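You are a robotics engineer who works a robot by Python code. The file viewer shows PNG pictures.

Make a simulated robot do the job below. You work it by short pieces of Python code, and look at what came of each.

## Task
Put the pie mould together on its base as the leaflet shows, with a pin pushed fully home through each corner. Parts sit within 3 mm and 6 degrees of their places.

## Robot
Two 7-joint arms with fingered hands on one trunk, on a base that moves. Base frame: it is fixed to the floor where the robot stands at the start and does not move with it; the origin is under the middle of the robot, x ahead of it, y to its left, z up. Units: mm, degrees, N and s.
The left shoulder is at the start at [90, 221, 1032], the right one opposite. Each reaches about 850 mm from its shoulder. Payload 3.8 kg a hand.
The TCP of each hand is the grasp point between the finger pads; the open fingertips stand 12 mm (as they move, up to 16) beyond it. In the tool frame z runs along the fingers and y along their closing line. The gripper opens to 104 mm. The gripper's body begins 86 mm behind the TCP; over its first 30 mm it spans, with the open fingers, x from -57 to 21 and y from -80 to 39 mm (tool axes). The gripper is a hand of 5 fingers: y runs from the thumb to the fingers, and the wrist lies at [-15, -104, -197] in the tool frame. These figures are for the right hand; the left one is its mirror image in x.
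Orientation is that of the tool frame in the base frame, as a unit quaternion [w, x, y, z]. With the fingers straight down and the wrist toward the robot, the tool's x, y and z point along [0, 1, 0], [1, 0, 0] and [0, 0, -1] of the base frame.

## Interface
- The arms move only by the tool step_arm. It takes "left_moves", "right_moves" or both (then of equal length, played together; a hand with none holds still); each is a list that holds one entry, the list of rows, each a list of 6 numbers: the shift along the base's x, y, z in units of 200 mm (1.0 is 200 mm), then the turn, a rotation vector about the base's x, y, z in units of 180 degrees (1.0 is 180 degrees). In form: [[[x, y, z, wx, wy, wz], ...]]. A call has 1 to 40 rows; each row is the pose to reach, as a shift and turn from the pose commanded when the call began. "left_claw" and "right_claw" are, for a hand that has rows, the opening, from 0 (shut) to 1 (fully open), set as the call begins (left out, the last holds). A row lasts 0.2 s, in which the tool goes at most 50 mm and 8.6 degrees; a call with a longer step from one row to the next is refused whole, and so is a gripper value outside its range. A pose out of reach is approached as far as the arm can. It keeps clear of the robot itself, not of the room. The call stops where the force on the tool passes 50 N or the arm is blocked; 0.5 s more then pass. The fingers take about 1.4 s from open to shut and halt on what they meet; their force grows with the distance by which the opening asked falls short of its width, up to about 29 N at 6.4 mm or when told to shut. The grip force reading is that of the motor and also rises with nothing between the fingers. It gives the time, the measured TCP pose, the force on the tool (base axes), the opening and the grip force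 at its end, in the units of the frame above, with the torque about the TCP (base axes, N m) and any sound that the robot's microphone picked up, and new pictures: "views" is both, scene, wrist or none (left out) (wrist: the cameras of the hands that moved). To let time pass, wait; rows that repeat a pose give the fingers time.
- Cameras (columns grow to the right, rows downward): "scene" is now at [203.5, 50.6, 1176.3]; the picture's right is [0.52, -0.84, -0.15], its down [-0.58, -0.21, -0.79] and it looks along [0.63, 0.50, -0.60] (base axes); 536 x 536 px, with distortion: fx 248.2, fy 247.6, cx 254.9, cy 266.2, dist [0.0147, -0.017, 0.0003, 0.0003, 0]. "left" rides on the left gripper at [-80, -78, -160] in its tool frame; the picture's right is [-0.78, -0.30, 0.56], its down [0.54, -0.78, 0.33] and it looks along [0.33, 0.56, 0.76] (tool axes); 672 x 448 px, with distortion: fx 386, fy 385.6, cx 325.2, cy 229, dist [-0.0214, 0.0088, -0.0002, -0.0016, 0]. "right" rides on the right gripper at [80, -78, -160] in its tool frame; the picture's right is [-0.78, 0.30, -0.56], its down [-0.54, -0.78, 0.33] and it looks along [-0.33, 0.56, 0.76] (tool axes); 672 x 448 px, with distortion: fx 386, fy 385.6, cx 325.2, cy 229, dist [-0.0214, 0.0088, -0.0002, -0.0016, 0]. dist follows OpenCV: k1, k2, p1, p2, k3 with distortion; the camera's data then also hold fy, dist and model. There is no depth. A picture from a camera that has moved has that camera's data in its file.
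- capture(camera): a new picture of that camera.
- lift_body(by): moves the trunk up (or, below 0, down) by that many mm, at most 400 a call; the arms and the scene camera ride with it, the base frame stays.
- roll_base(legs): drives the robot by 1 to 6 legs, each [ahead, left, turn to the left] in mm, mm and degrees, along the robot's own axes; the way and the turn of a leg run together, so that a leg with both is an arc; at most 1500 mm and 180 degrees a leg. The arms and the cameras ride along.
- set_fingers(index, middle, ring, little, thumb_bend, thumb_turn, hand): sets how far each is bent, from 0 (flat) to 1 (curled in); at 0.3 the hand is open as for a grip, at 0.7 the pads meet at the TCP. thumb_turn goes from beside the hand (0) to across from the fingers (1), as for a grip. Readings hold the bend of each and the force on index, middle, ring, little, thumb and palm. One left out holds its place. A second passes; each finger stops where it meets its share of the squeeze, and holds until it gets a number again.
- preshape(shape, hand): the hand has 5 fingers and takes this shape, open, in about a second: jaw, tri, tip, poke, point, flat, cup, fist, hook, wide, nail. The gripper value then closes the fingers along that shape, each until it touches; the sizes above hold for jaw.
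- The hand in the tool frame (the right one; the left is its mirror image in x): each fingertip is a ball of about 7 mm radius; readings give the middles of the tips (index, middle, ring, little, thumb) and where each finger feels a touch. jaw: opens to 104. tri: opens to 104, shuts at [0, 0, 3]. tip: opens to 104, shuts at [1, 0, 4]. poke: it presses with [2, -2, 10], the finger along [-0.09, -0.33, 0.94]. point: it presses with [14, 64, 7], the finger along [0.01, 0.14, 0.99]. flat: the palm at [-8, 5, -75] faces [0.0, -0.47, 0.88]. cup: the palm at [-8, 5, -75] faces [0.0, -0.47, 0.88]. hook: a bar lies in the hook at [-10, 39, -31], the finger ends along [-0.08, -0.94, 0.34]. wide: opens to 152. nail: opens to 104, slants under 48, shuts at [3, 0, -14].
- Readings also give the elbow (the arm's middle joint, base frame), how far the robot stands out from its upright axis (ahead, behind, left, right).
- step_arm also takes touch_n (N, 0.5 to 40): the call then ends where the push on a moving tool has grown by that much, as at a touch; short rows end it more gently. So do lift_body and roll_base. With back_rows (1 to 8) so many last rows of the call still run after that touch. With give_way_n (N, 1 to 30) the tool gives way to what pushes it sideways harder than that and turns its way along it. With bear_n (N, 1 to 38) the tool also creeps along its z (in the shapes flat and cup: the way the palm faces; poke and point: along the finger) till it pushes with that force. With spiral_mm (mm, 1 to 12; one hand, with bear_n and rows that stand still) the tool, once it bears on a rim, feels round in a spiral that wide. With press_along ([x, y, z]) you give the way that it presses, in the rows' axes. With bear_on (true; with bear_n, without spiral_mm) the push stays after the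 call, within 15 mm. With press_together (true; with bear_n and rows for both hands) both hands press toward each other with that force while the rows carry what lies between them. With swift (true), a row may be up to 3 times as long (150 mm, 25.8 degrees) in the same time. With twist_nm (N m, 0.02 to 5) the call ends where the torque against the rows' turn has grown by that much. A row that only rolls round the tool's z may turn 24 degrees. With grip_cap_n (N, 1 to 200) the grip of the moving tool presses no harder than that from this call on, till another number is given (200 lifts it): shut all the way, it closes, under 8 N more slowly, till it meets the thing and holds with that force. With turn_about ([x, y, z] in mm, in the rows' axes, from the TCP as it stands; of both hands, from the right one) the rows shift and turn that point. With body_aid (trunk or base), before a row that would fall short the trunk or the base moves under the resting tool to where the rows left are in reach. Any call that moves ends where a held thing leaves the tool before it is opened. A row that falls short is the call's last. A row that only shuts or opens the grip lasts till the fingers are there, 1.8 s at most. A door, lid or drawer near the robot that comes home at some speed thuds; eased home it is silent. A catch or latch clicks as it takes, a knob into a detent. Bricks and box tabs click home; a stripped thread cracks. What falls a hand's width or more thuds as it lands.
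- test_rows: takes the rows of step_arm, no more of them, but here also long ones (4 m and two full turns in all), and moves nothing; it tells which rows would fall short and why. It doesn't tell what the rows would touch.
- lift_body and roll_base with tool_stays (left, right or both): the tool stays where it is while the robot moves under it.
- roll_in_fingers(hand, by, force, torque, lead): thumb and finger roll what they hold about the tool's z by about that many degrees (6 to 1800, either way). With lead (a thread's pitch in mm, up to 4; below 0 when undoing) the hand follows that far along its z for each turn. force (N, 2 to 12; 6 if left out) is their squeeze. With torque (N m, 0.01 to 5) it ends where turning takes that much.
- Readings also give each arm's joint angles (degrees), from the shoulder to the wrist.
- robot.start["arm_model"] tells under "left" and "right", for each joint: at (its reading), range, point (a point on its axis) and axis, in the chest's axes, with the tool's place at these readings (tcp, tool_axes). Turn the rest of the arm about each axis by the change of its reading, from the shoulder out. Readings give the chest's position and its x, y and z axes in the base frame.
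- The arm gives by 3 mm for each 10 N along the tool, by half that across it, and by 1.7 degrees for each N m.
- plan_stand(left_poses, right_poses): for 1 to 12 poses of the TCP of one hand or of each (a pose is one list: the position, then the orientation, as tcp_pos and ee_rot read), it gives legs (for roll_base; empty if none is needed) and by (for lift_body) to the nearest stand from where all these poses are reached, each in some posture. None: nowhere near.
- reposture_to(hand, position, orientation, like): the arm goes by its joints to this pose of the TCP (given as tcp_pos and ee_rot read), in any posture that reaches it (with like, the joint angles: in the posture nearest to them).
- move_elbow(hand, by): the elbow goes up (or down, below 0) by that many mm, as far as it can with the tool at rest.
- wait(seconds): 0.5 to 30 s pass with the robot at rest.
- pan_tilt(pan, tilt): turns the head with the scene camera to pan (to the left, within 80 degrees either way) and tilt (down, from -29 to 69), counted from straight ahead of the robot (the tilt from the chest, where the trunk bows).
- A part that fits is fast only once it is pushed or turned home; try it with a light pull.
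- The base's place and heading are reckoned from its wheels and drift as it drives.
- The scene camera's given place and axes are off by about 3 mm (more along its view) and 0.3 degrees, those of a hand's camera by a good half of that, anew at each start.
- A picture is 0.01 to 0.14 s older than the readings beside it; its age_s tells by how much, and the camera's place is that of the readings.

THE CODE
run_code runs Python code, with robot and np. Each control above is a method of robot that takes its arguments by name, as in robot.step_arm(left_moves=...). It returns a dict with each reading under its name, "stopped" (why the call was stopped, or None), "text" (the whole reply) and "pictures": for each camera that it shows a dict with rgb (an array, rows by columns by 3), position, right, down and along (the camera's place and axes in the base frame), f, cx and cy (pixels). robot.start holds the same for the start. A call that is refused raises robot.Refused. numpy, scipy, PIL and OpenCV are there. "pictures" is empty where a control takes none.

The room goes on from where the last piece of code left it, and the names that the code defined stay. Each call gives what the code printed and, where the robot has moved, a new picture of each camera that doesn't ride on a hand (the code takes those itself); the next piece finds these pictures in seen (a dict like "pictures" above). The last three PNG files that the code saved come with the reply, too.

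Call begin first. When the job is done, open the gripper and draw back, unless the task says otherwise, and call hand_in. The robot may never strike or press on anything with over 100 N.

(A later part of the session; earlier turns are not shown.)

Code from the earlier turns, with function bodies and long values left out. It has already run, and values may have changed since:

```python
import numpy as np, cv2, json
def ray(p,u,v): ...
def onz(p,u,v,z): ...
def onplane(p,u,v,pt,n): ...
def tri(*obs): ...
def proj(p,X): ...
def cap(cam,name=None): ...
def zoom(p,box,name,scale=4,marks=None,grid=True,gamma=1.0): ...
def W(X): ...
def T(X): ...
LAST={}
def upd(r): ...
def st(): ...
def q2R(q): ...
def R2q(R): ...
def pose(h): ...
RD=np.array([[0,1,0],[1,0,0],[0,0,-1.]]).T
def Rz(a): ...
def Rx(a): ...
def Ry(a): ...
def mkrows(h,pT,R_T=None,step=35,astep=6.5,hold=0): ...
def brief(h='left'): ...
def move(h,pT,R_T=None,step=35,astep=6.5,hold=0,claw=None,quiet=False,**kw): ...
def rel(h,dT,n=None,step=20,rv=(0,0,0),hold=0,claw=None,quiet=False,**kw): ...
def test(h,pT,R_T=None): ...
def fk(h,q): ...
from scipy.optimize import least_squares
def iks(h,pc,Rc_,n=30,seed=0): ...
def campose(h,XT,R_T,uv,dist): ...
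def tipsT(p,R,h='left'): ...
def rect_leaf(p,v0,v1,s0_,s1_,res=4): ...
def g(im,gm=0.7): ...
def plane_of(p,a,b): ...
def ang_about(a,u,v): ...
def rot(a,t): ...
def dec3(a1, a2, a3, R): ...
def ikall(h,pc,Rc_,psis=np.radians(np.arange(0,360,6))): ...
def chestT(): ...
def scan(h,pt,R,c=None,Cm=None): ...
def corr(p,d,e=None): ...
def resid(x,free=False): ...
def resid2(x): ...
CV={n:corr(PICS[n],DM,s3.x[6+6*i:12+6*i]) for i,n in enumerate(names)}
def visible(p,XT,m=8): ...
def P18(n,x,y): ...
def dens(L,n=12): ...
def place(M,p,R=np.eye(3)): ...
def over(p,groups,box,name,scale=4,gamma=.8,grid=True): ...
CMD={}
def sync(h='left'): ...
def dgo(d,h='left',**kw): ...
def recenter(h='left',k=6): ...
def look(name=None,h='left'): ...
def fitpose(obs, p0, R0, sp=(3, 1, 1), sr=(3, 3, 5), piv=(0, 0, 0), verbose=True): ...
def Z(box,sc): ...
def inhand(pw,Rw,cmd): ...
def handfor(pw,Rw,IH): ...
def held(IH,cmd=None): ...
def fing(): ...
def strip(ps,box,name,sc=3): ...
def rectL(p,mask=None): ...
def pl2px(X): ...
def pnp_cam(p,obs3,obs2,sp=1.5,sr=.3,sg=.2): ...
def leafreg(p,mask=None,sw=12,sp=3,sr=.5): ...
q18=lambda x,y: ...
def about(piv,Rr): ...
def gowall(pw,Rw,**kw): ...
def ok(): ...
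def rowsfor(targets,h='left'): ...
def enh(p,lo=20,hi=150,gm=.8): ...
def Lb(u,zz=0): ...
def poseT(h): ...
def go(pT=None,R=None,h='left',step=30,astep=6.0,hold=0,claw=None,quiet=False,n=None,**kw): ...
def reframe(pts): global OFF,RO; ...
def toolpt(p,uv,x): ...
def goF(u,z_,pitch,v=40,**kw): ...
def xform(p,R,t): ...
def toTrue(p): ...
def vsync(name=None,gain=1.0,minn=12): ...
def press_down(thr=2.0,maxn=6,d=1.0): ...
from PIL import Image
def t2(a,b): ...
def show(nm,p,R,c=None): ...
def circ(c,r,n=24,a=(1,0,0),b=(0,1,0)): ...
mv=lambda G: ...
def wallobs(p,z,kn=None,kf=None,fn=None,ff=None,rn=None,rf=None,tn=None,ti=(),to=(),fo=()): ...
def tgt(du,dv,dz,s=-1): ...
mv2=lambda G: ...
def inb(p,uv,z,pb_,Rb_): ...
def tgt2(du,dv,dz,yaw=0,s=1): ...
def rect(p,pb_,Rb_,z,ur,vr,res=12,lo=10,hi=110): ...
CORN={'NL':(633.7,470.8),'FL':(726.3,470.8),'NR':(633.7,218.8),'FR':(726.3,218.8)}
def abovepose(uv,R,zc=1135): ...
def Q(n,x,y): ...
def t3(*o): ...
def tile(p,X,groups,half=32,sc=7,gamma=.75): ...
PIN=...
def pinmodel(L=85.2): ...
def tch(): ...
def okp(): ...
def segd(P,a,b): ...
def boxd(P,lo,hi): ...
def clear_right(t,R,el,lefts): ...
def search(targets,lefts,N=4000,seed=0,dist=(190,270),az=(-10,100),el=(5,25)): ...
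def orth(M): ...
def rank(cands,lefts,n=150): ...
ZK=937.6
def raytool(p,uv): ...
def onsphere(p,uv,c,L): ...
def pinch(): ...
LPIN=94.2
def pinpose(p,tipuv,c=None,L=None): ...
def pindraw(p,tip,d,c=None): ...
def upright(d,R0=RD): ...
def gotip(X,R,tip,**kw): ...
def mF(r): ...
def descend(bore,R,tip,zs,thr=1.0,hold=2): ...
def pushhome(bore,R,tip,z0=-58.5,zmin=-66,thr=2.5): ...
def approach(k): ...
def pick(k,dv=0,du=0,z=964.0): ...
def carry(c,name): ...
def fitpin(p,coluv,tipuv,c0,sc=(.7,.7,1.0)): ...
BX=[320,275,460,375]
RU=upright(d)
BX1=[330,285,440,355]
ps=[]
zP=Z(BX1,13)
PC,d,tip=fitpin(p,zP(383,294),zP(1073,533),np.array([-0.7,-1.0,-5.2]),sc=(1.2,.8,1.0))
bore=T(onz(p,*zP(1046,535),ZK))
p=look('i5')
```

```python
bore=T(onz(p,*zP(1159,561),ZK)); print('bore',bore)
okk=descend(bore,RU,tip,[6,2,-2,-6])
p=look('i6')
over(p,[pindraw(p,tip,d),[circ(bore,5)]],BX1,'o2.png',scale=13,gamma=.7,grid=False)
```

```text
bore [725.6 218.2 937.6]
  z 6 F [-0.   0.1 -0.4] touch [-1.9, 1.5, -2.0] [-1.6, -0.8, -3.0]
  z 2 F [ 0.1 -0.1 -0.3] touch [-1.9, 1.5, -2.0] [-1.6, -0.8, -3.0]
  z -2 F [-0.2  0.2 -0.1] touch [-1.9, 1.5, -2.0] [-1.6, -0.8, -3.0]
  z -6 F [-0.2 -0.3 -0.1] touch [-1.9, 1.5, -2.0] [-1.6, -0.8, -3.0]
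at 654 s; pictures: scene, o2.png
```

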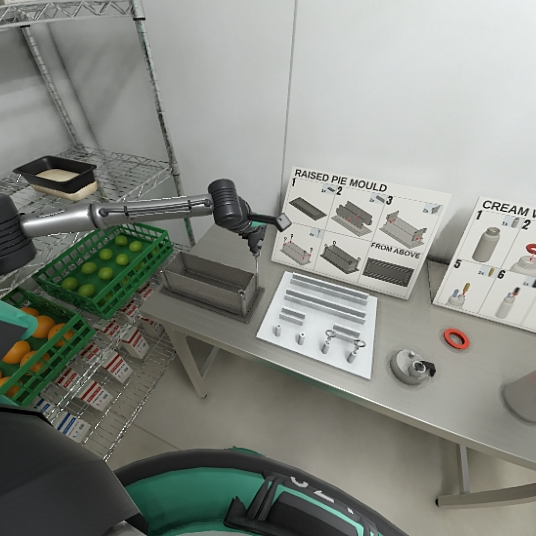

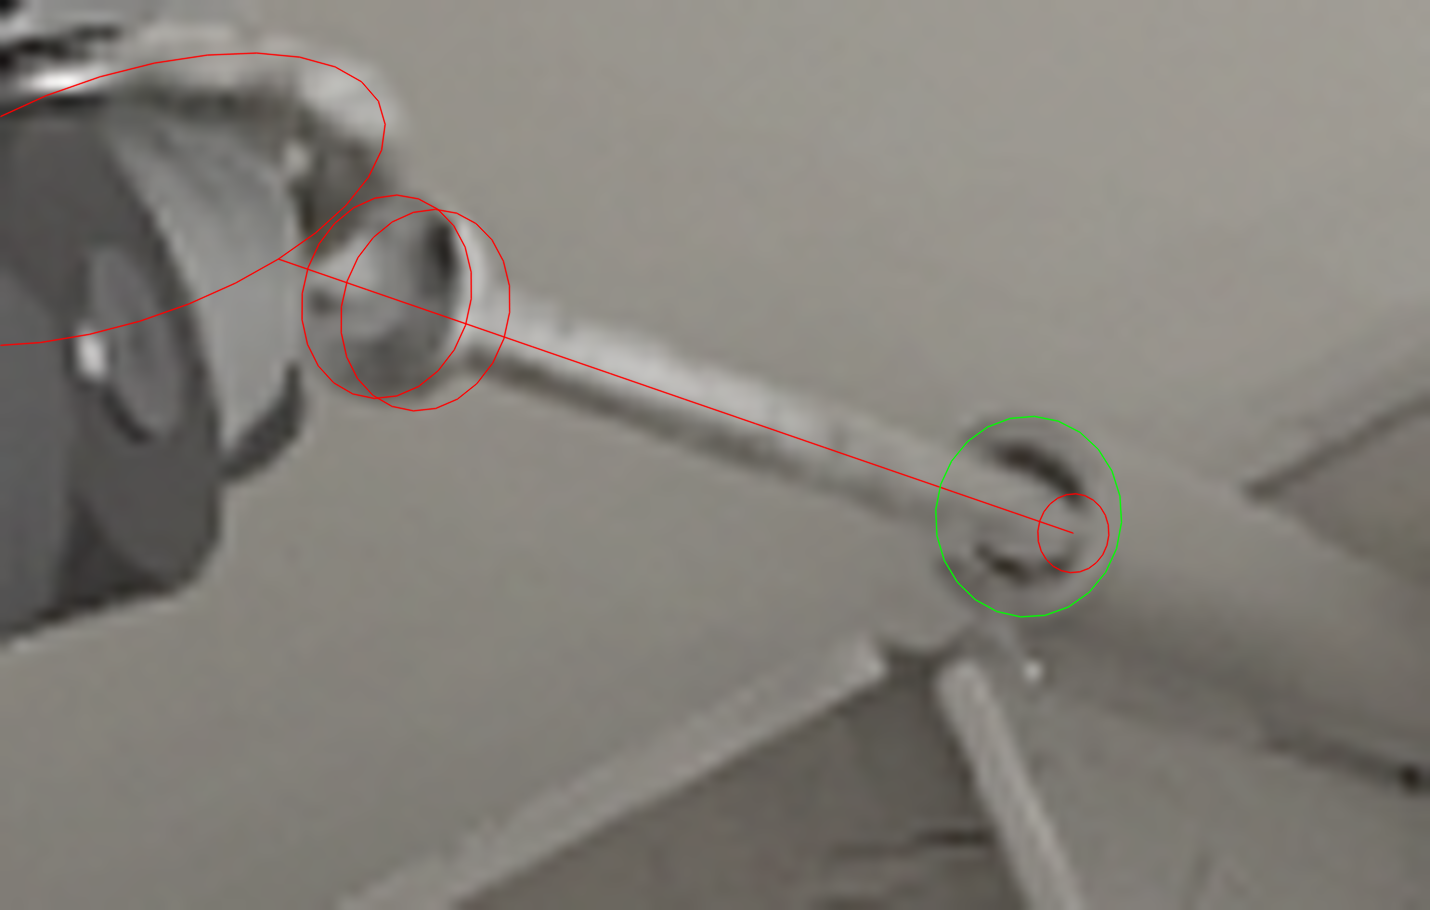

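```python
tip2=PC+LPIN*(RU.T@[0,0,-1.]); d2=(tip2-PC)/LPIN
gotip(bore+[0,0,-10],RU,tip2,n=5,hold=2,quiet=True)
a=look('i7')
okk=descend(bore,RU,tip2,[-18,-26,-34,-42],thr=1.2)
p=look('i8')
BX2=[310,265,430,350]
over(a,[pindraw(a,tip2,d2),[circ(bore,5)]],BX1,'o.png',scale=9,gamma=.7,grid=False)
over(p,[pindraw(p,tip2,d2),[circ(bore,5)]],BX2,'o2.png',scale=9,gamma=.7,grid=False)
```

```text
z -18 F [ 0.   0.1 -0.4] touch [-2.4, -1.2, -1.8] None
  z -26 F [-0.3  0.2 -0.1] touch [-2.4, -1.2, -1.8] None
  z -34 F [ 0.3 -0.1 -0.4] touch [-2.4, -1.2, -1.8] None
  z -42 F [-0.4 -0.1 -0.2] touch [-2.4, -1.2, -1.8] None
at 660 s; pictures: scene, o.png, o2.png
```

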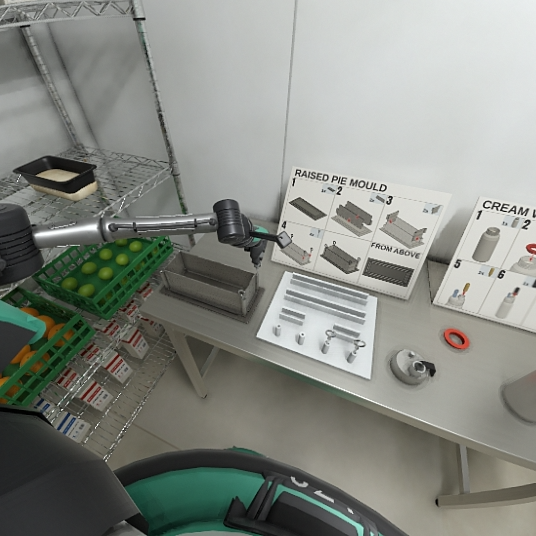

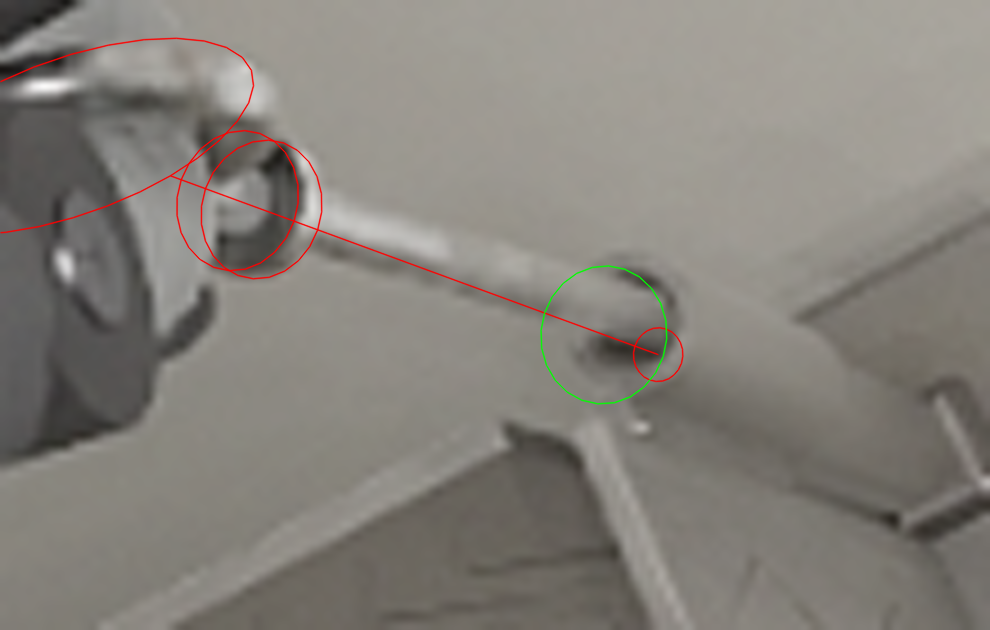

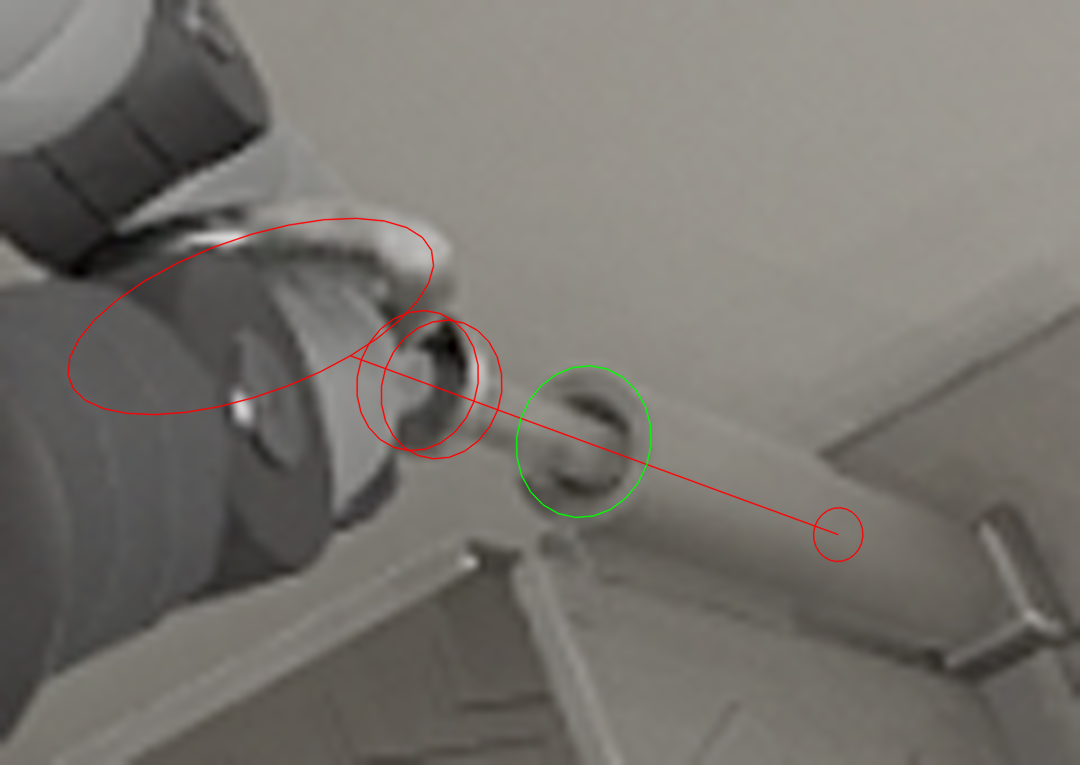

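```python
okk=descend(bore,RU,tip2,[-50,-56,-60],thr=1.2)
a=look('i9')
r=go(hold=5,claw=0.2); fing()
p=look('i10')
dgo((0,0,40),step=10,touch_n=3,quiet=True)
q=look('i11')
over(p,[[circ(bore,5)]],BX2,'o.png',scale=9,gamma=.7,grid=False)
Image.fromarray(q['rgb']).resize((1210,806),Image.LANCZOS).save('w7.png')
```

```text
z -50 F [ 0.2  0.1 -0.2] touch [-2.4, -1.2, -1.8] None
  z -56 F [0.3 0.4 0.2] touch [-2.4, -1.2, -1.8] None
  z -60 F [ 0.1  0.2 -0.2] touch [-2.4, -1.2, -1.8] None
left pT [727.  219.1 967. ] ypr [ 0.  -0.4  0. ] F [-0.3 -0.6 -0.9] M [  9.  29. -20.] w 19.9 gf 0.1 elbowT [ 394.3  458.6 1236.7] q [64.7, 55.6, -83.7, 104.5, 38.4, -57.6, 62.5] stopped: None
    err [0.75, 0.61, 0.84, 0.02, -0.04, 0.04] meanF [ 0.  -0.2 -0.3]
   tips [[-0.1, 17.0, 4.0], [8.4, -3.2, -46.8], [24.8, -6.6, -56.0], [36.6, -8.0, -61.9], [0.2, -18.8, 3.0]] F [0.1, 0.0, 0.0, 0.0, 0.0, 0.0] w 19.9 bend [0.61, 0.93, 0.95, 0.96, 0.63, 1.0]
at 667 s; pictures: scene, o.png, w7.png
```

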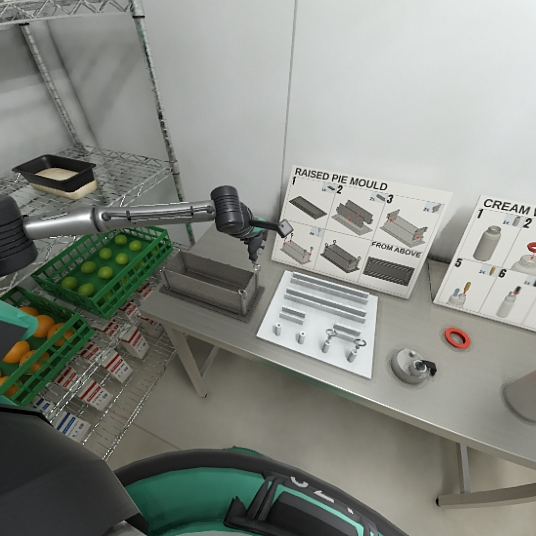

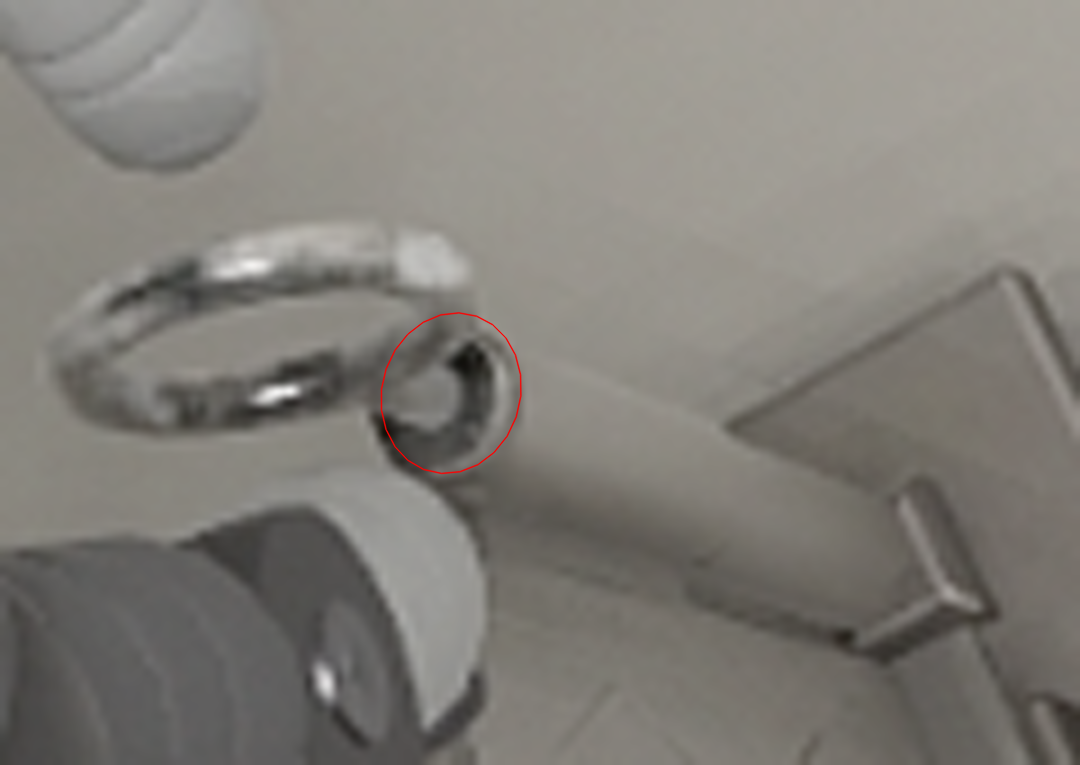

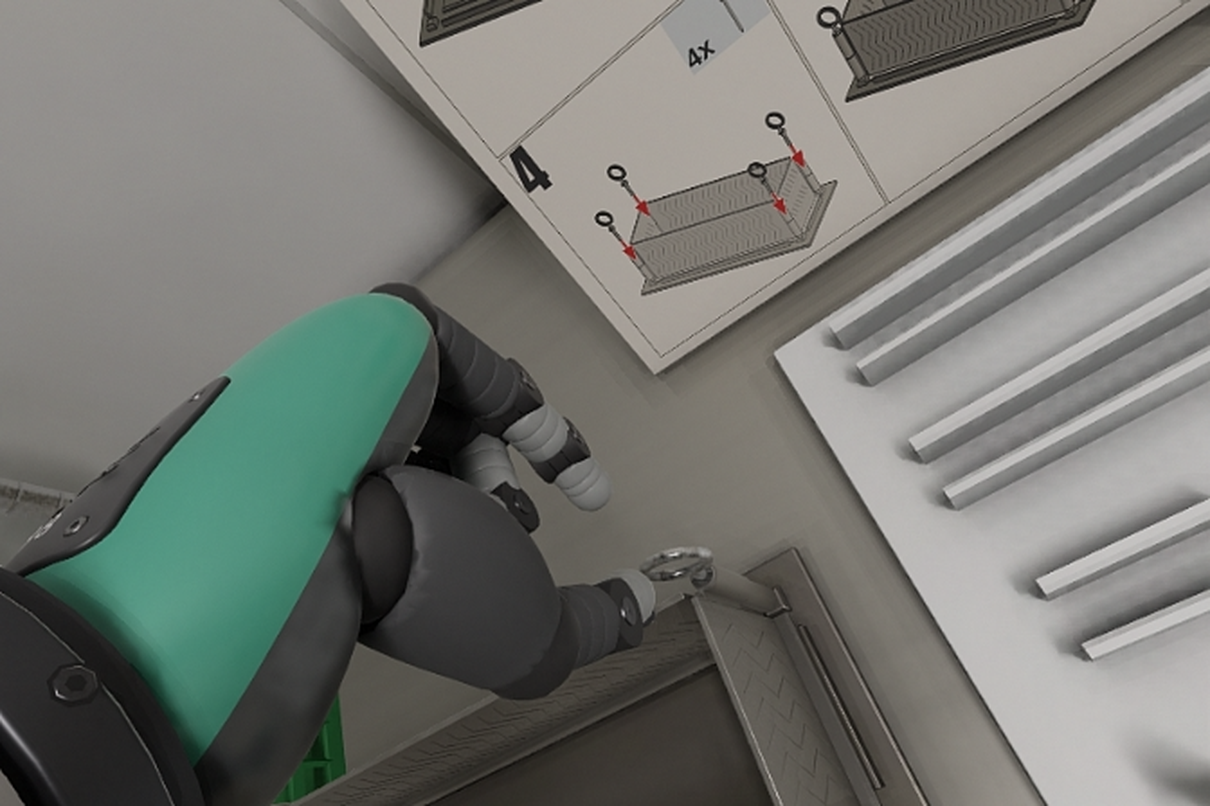

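```python
dgo((0,0,25),step=20,quiet=True)
go((660,80,1035),RD,step=25,quiet=True)
p=approach(3)
```

```text
leafreg n 27 rms 0.07 cam [-0.09, 0.56, -0.03, -0.1, 0.0, -0.02] tcp [-0.06, 0.24, -0.18, -0.1, 0.0, -0.02]
leafreg n 24 rms 0.07 cam [1.2, 0.35, 0.94, -0.16, -0.0, -0.02] tcp [1.23, -0.11, 0.72, -0.16, -0.0, -0.02]
left pT [611.6  -2.6 963.8] ypr [ 0.2  0.1 -0.2] F [-0.3 -0.3  0.1] M [  7. -13. -30.] w 18.0 gf 0.1 elbowT [ 466.8  335.8 1186.6] q [63.5, 26.4, -91.1, 113.2, 25.2, -86.4, 89.4] stopped: None
    err [-1.36, 0.22, -0.22, -0.16, 0.06, 0.2] meanF [-0.3  0.   0.1]
leafreg n 25 rms 0.07 cam [-1.16, 0.04, 0.53, -0.06, 0.06, 0.01] tcp [-1.34, -0.12, 0.36, -0.06, 0.06, 0.01]
at 674 s; pictures: scene, t.png, o.png
```

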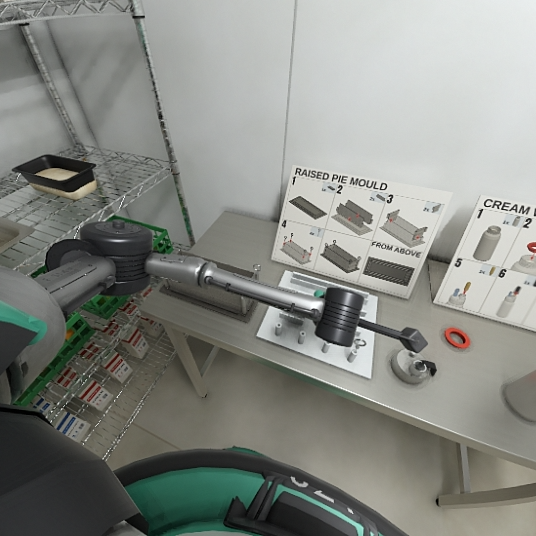

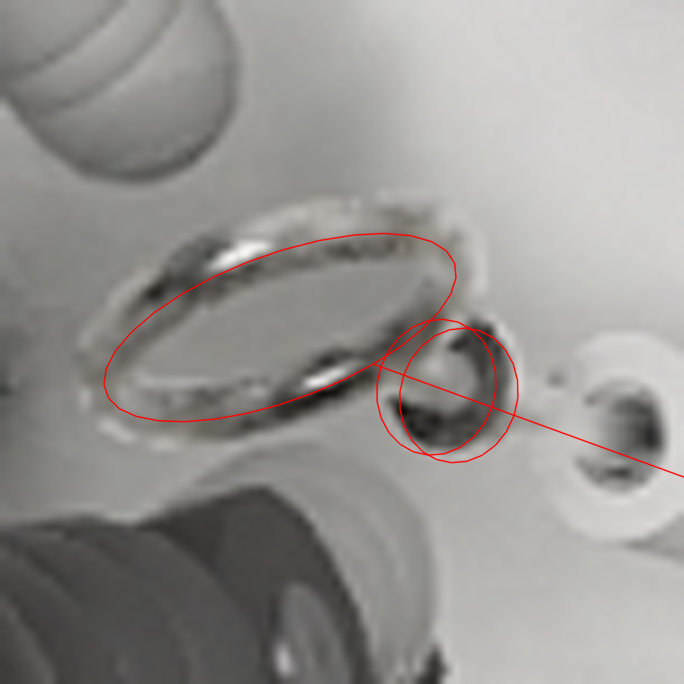

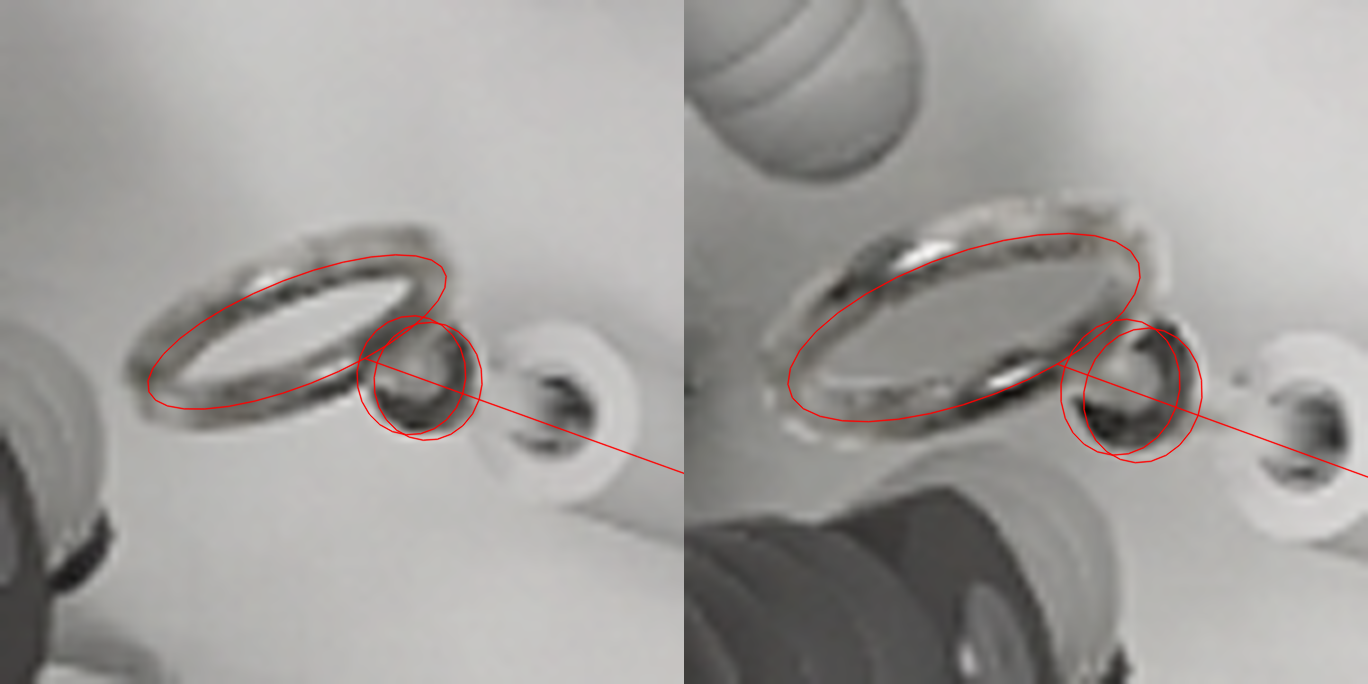

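```python
def meanpinch(n=4):
    cs=[]
    for i in range(n): upd(robot.wait(seconds=0.5)); cs.append(np.r_[pinch(),LAST['left_finger forces'][0]])
    m=np.mean(cs,0); print('   pinch',np.round(m,2)); return m[:3]
def grab(k,dv=0,du=0,z=964.8):
    X=PIN[k]+[du,dv,0]
    go((X[0]+1,X[1]+.2,z),RD,hold=2,quiet=True)
    r=go(hold=10,claw=0.0,grip_cap_n=3.5,quiet=True); tch()
    return meanpinch()
c=grab(3,du=0.3)
a=look('j3')
zoom(a,[310,265,440,355],'z.png',scale=7,grid=False)
```

```text
touch [[-0.8, 2.3, 3.0], None, None, None, [0.1, -2.5, 3.1]] F 4.4 4.6 tips [-0.9, 7.4, 5.4] [0.1, -8.3, 3.1]
   pinch [-0.5 -0.   2.8  4.4]
at 680 s; pictures: scene, z.png
```

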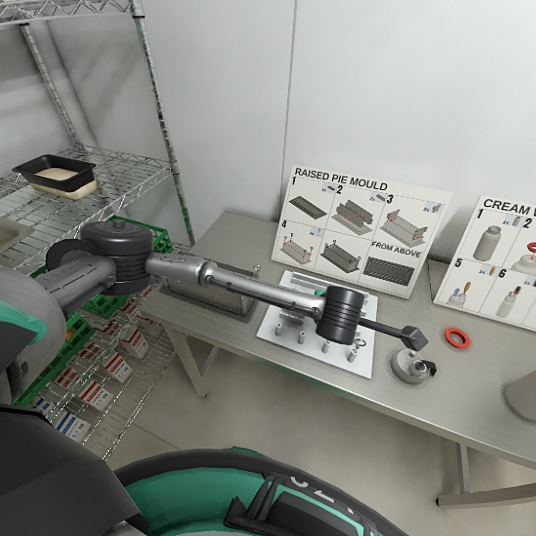

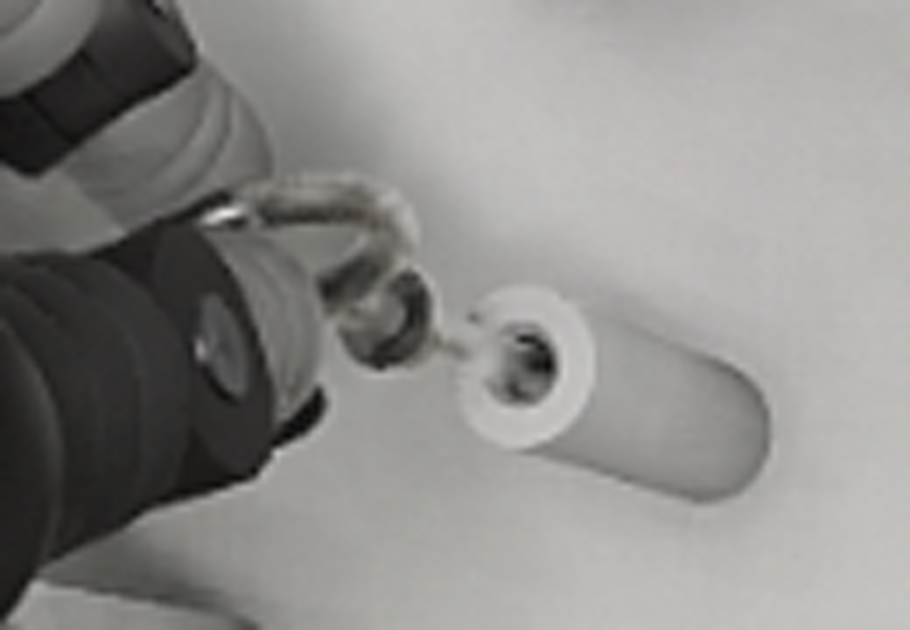

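```python
def liftout():
    dgo((0,0,25),step=8,hold=1,quiet=True); assert okp()
    c=meanpinch(); assert okp() and c[2]<3.9
    dgo((0,0,30),step=7,quiet=True); tch(); assert okp()
def carry2(c,name,via):
    for w in via:
        go(w,RD,step=14,quiet=True); tch(); assert okp()
    go((CORN[c][0]+1.5,CORN[c][1]+1.5,1074),RD,step=12,hold=3)
    m=meanpinch(3)
    p=look(name); zoom(p,[320,275,460,375],'z.png',scale=10,grid=False,gamma=.7)
    return p,m
liftout()
p,PC=carry2('FL','j4',[(615,0,1040),(775,150,1040),(775,440,1074)])
Image.fromarray(p['rgb']).resize((1210,806),Image.LANCZOS).save('w7.png')
```

```text
pinch [-0.3  0.   3.   4.4]
   touch [[-1.6, 2.8, 3.0], None, None, None, [-0.1, -2.3, 3.8]] F 4.4 4.5 tips [-0.9, 7.4, 5.4] [0.1, -8.3, 3.1]
   touch [[-0.9, 2.0, 2.4], None, None, None, [-0.2, -2.6, 2.8]] F 4.4 4.4 tips [-0.9, 7.4, 5.4] [0.1, -8.3, 3.1]
   touch [[-0.9, 2.4, 3.3], None, None, None, [0.3, -1.7, 3.4]] F 4.4 4.4 tips [0.0, 6.0, 4.8] [0.1, -8.3, 3.1]
   touch [[-1.1, 2.4, 2.7], None, None, None, [0.0, -2.4, 3.2]] F 4.4 4.5 tips [0.0, 6.0, 4.8] [0.1, -8.3, 3.1]
left pT [ 728.7  472.1 1072.8] ypr [ 0.2 -0.2  0.3] F [-0.1  0.1 -0.1] M [-15. -16.   0.] w 0.1 gf 3.5 elbowT [ 298.2  516.3 1294.4] q [66.4, 79.9, -70.3, 91.2, 77.1, -49.4, 14.0] stopped: None
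    err [0.89, -0.23, -1.16, 0.3, -0.17, 0.2] meanF [-0.3  0.1  0.2]
   pinch [-0.4  0.1  2.9  4.4]
at 697 s; pictures: scene, z.png, w7.png
```

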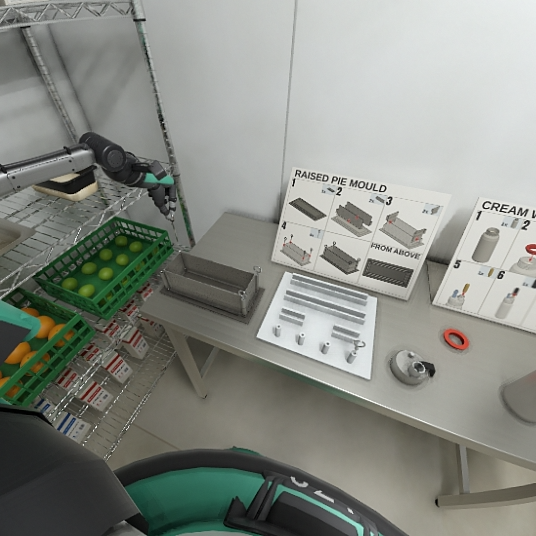

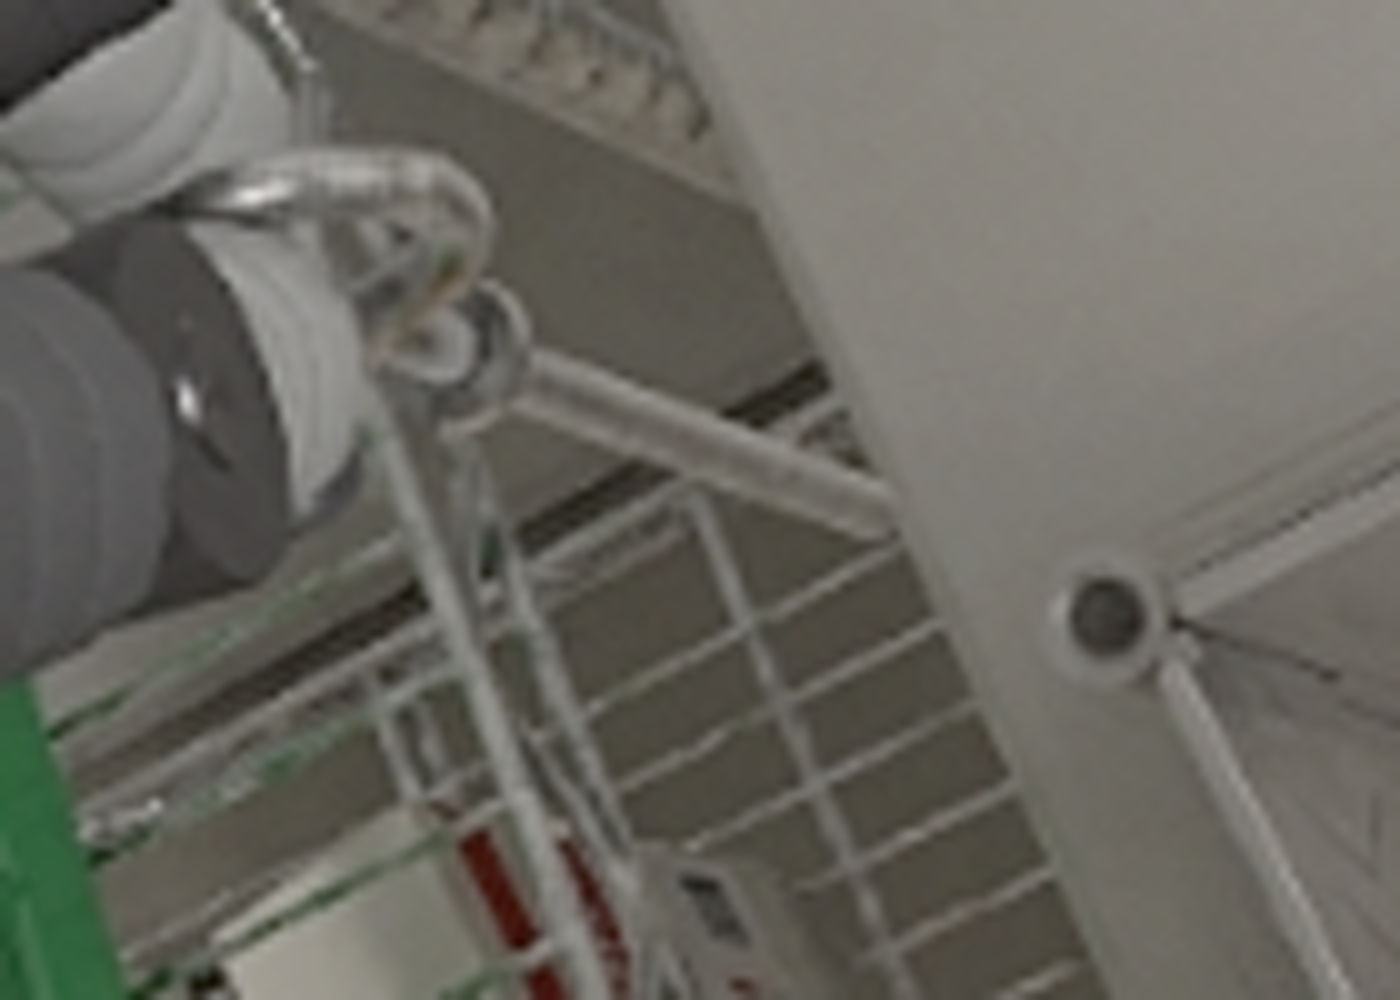

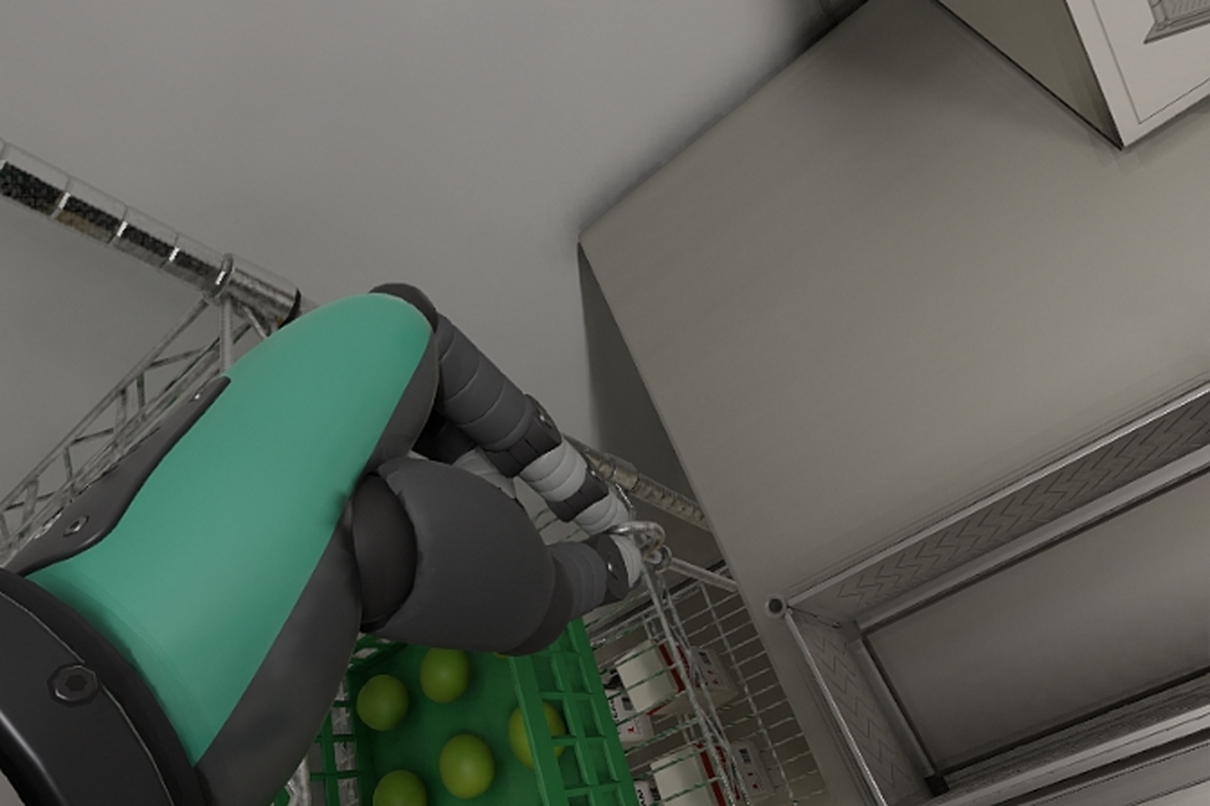

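```python
dgo((0,8,0),n=2,hold=3,quiet=True); tch()
p=look('j5'); zoom(p,BX,'z.png',scale=10,grid=False,gamma=.7)
```

```text
touch [[-0.5, 2.0, 3.1], None, None, None, [0.4, -2.0, 3.0]] F 4.3 4.3 tips [0.0, 6.0, 4.8] [0.1, -8.3, 3.1]
at 698 s; pictures: scene, z.png
```

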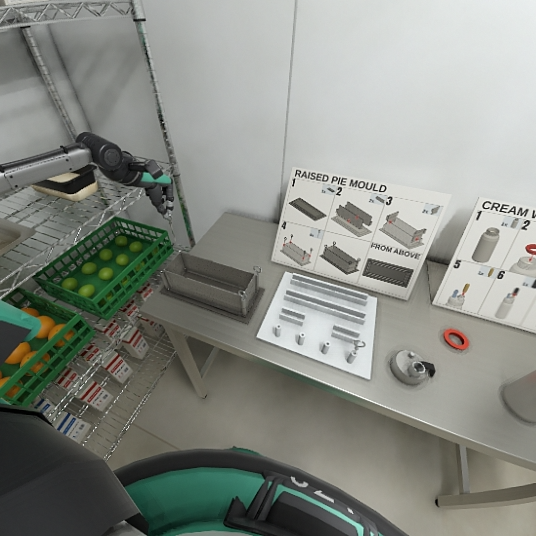

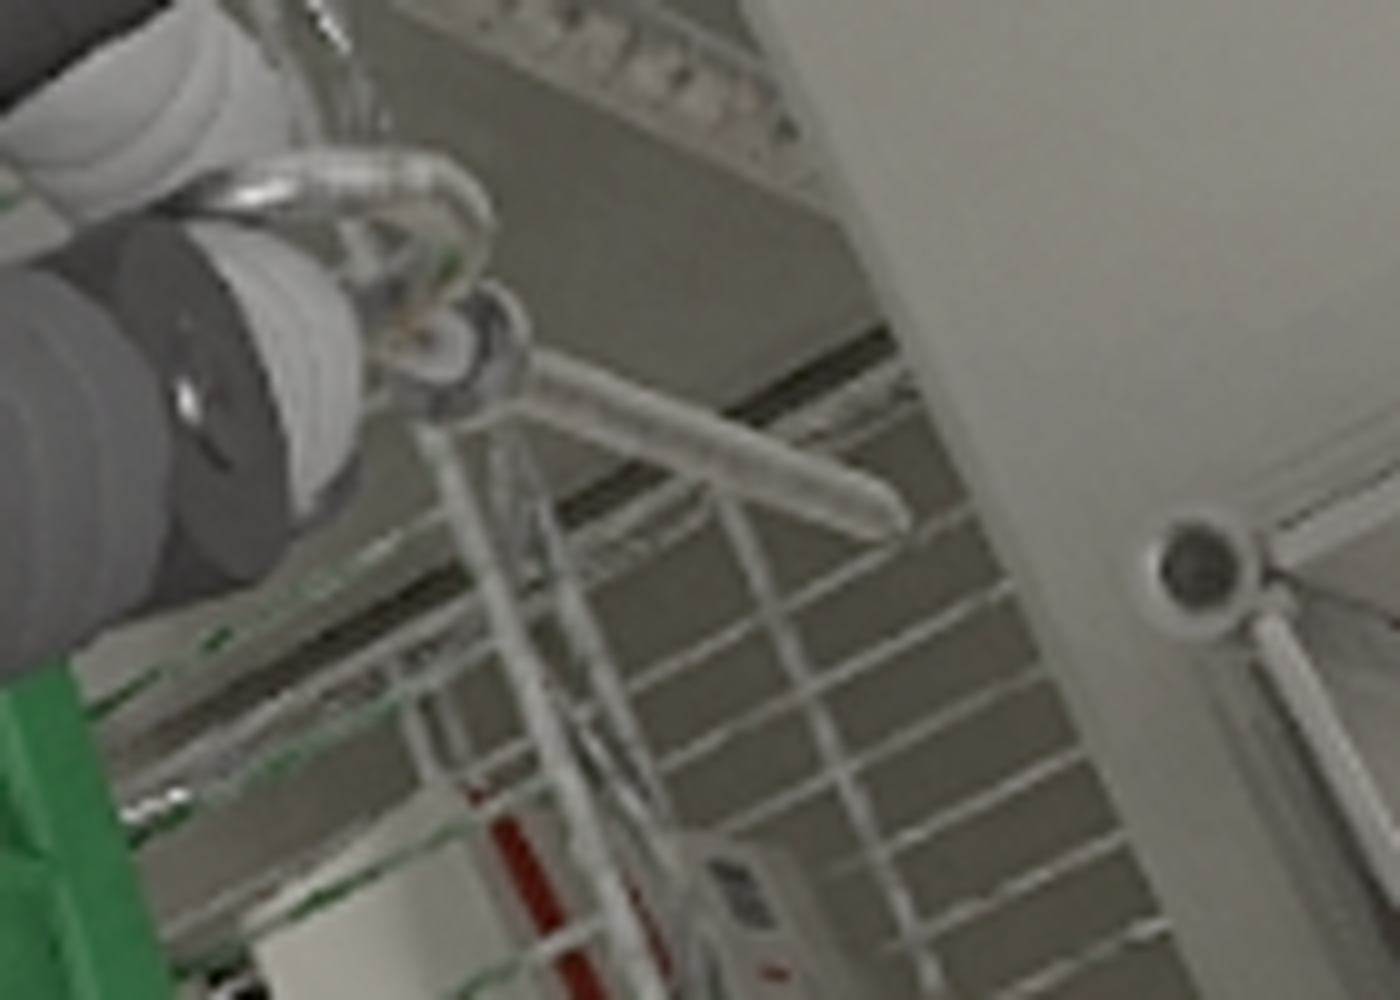

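```python
zP=Z(BX,10)
print('read-cmd',poseT('left')[0]-CMD['left'][0])
PC,d,tip=fitpin(p,zP(441,350),zP(884,513),np.array([-0.4,0,2.8]),sc=(.5,.5,.5))
zk=ZK-0.7*(poseT('left')[0]-CMD['left'][0])[2]
bore=T(onz(p,*zP(1196,571),zk)); print('bore',bore)
RU=upright(d)
gotip(bore+[0,0,10],RU,tip,step=6,hold=3,touch_n=1.5); tch()
p=look('j6')
BX1=[340,290,450,360]
zoom(p,BX1,'z.png',scale=13,grid=False,gamma=.7)
over(p,[pindraw(p,tip,d),[circ(bore,5),circ(bore,3),np.array([bore,bore+[0,0,10]])]],BX1,'o2.png',scale=13,gamma=.7,grid=False)
```

```text
read-cmd [-0.1  1.1  0.5]
c [-0.4 -0.3  3. ] tilt [-0.1 -0.7] tip [-0.6 -1.5 97.2] res [-0.4 -0.6  0.1  0.2 -0.1 -0.7  0.3]
bore [723.3 471.3 937.2]
left pT [ 724.6  472.8 1042.7] ypr [ 0.2 -0.5  0.6] F [-0.2  0.3  0.9] M [0. 0. 0.] w 0.1 gf 3.1 elbowT [ 294.2  519.9 1292.5] q [63.2, 80.0, -71.6, 91.3, 75.2, -44.7, 15.5] stopped: None
    err [0.96, 1.1, -1.65, 0.49, 0.15, 0.2] meanF [ 0.3 -0.1 -0.4]
   touch [[-1.4, 1.8, 3.0], None, None, None, [-0.2, -2.3, 2.5]] F 4.3 4.4 tips [0.0, 6.0, 4.8] [0.1, -8.3, 3.1]
at 700 s; pictures: scene, z.png, o2.png
```

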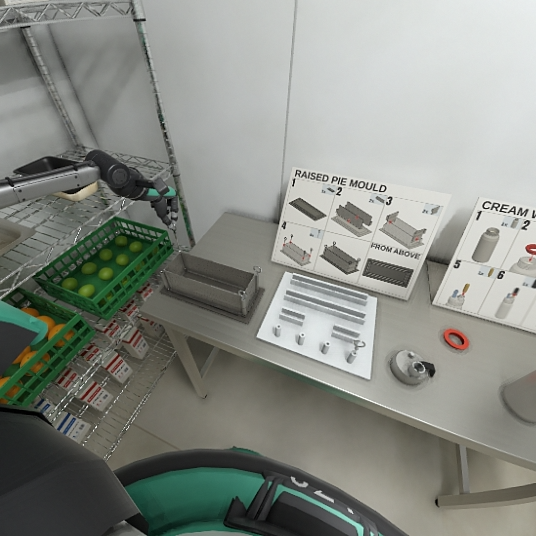

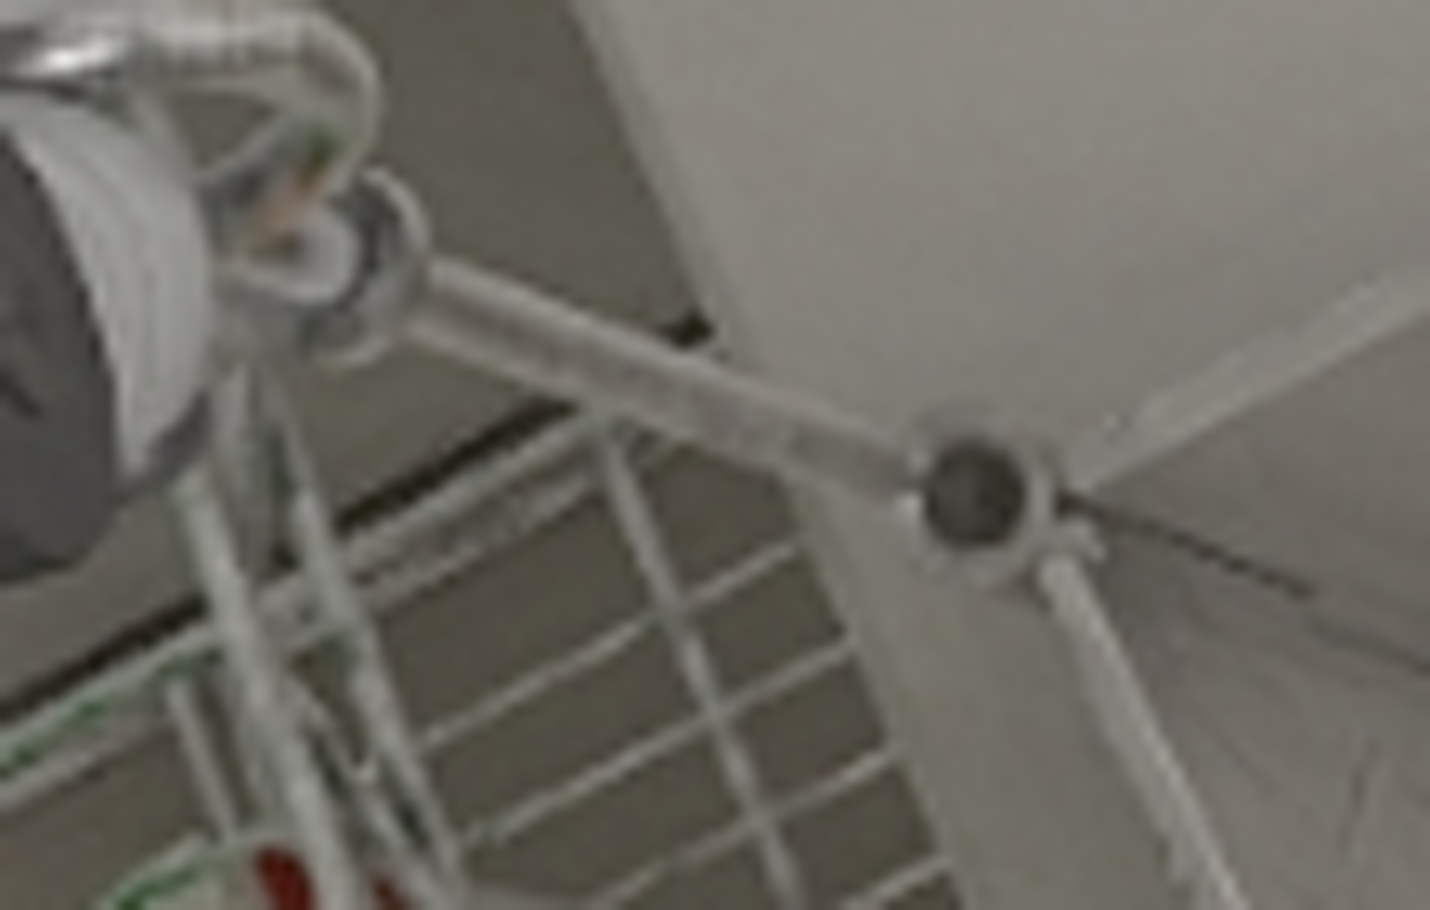

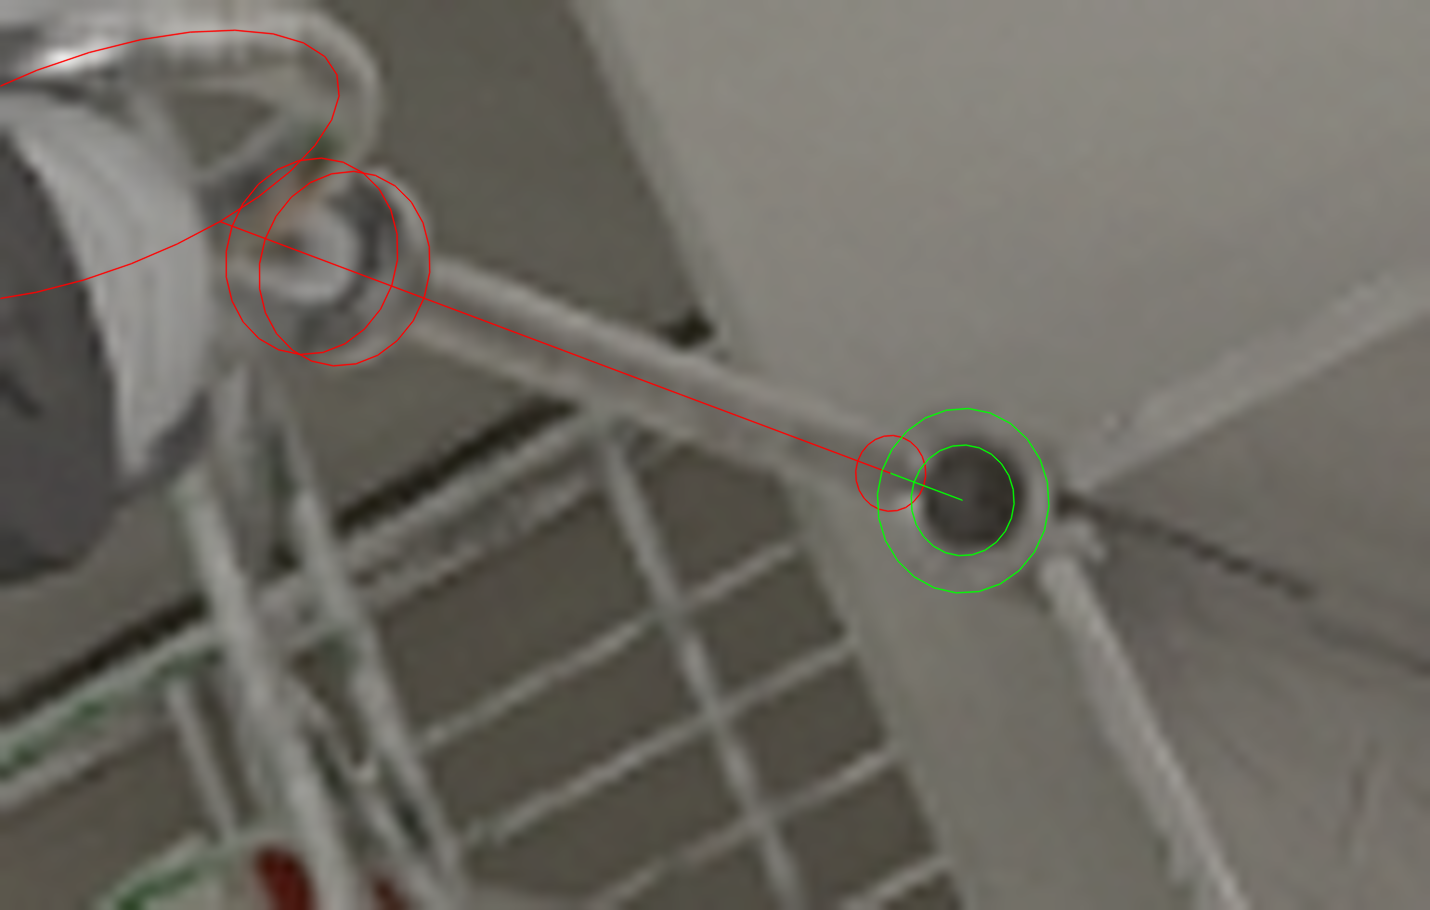

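```python
bore=T(onz(p,*Z(BX1,13)(973,496),ZK+0.8)); print(bore)
okk=descend(bore,RU,tip,[5,1,-2,-6,-10])
p=look('j7')
over(p,[pindraw(p,tip,d),[circ(bore,5)]],BX1,'o.png',scale=13,gamma=.7,grid=False)
```

```text
[722.9 470.2 938.4]
  z 5 F [-0.4 -0.4 -0.2] touch [-0.2, 1.7, 3.1] [0.1, -2.0, 1.8]
  z 1 F [ 0.3 -0.2  0.4] touch [-0.9, 1.9, 2.8] [0.7, -1.9, 3.1]
  z -2 F [-0.   0.  -0.2] touch [-0.8, 2.6, 3.3] [0.7, -1.8, 3.2]
  z -6 F [ 0.1 -0.3 -0.5] touch [-0.8, 2.2, 4.0] [-0.3, -2.5, 2.5]
  z -10 F [-0.2  0.1 -0.4] touch [-0.7, 2.3, 2.9] [-0.3, -1.5, 2.5]
at 704 s; pictures: scene, o.png
```

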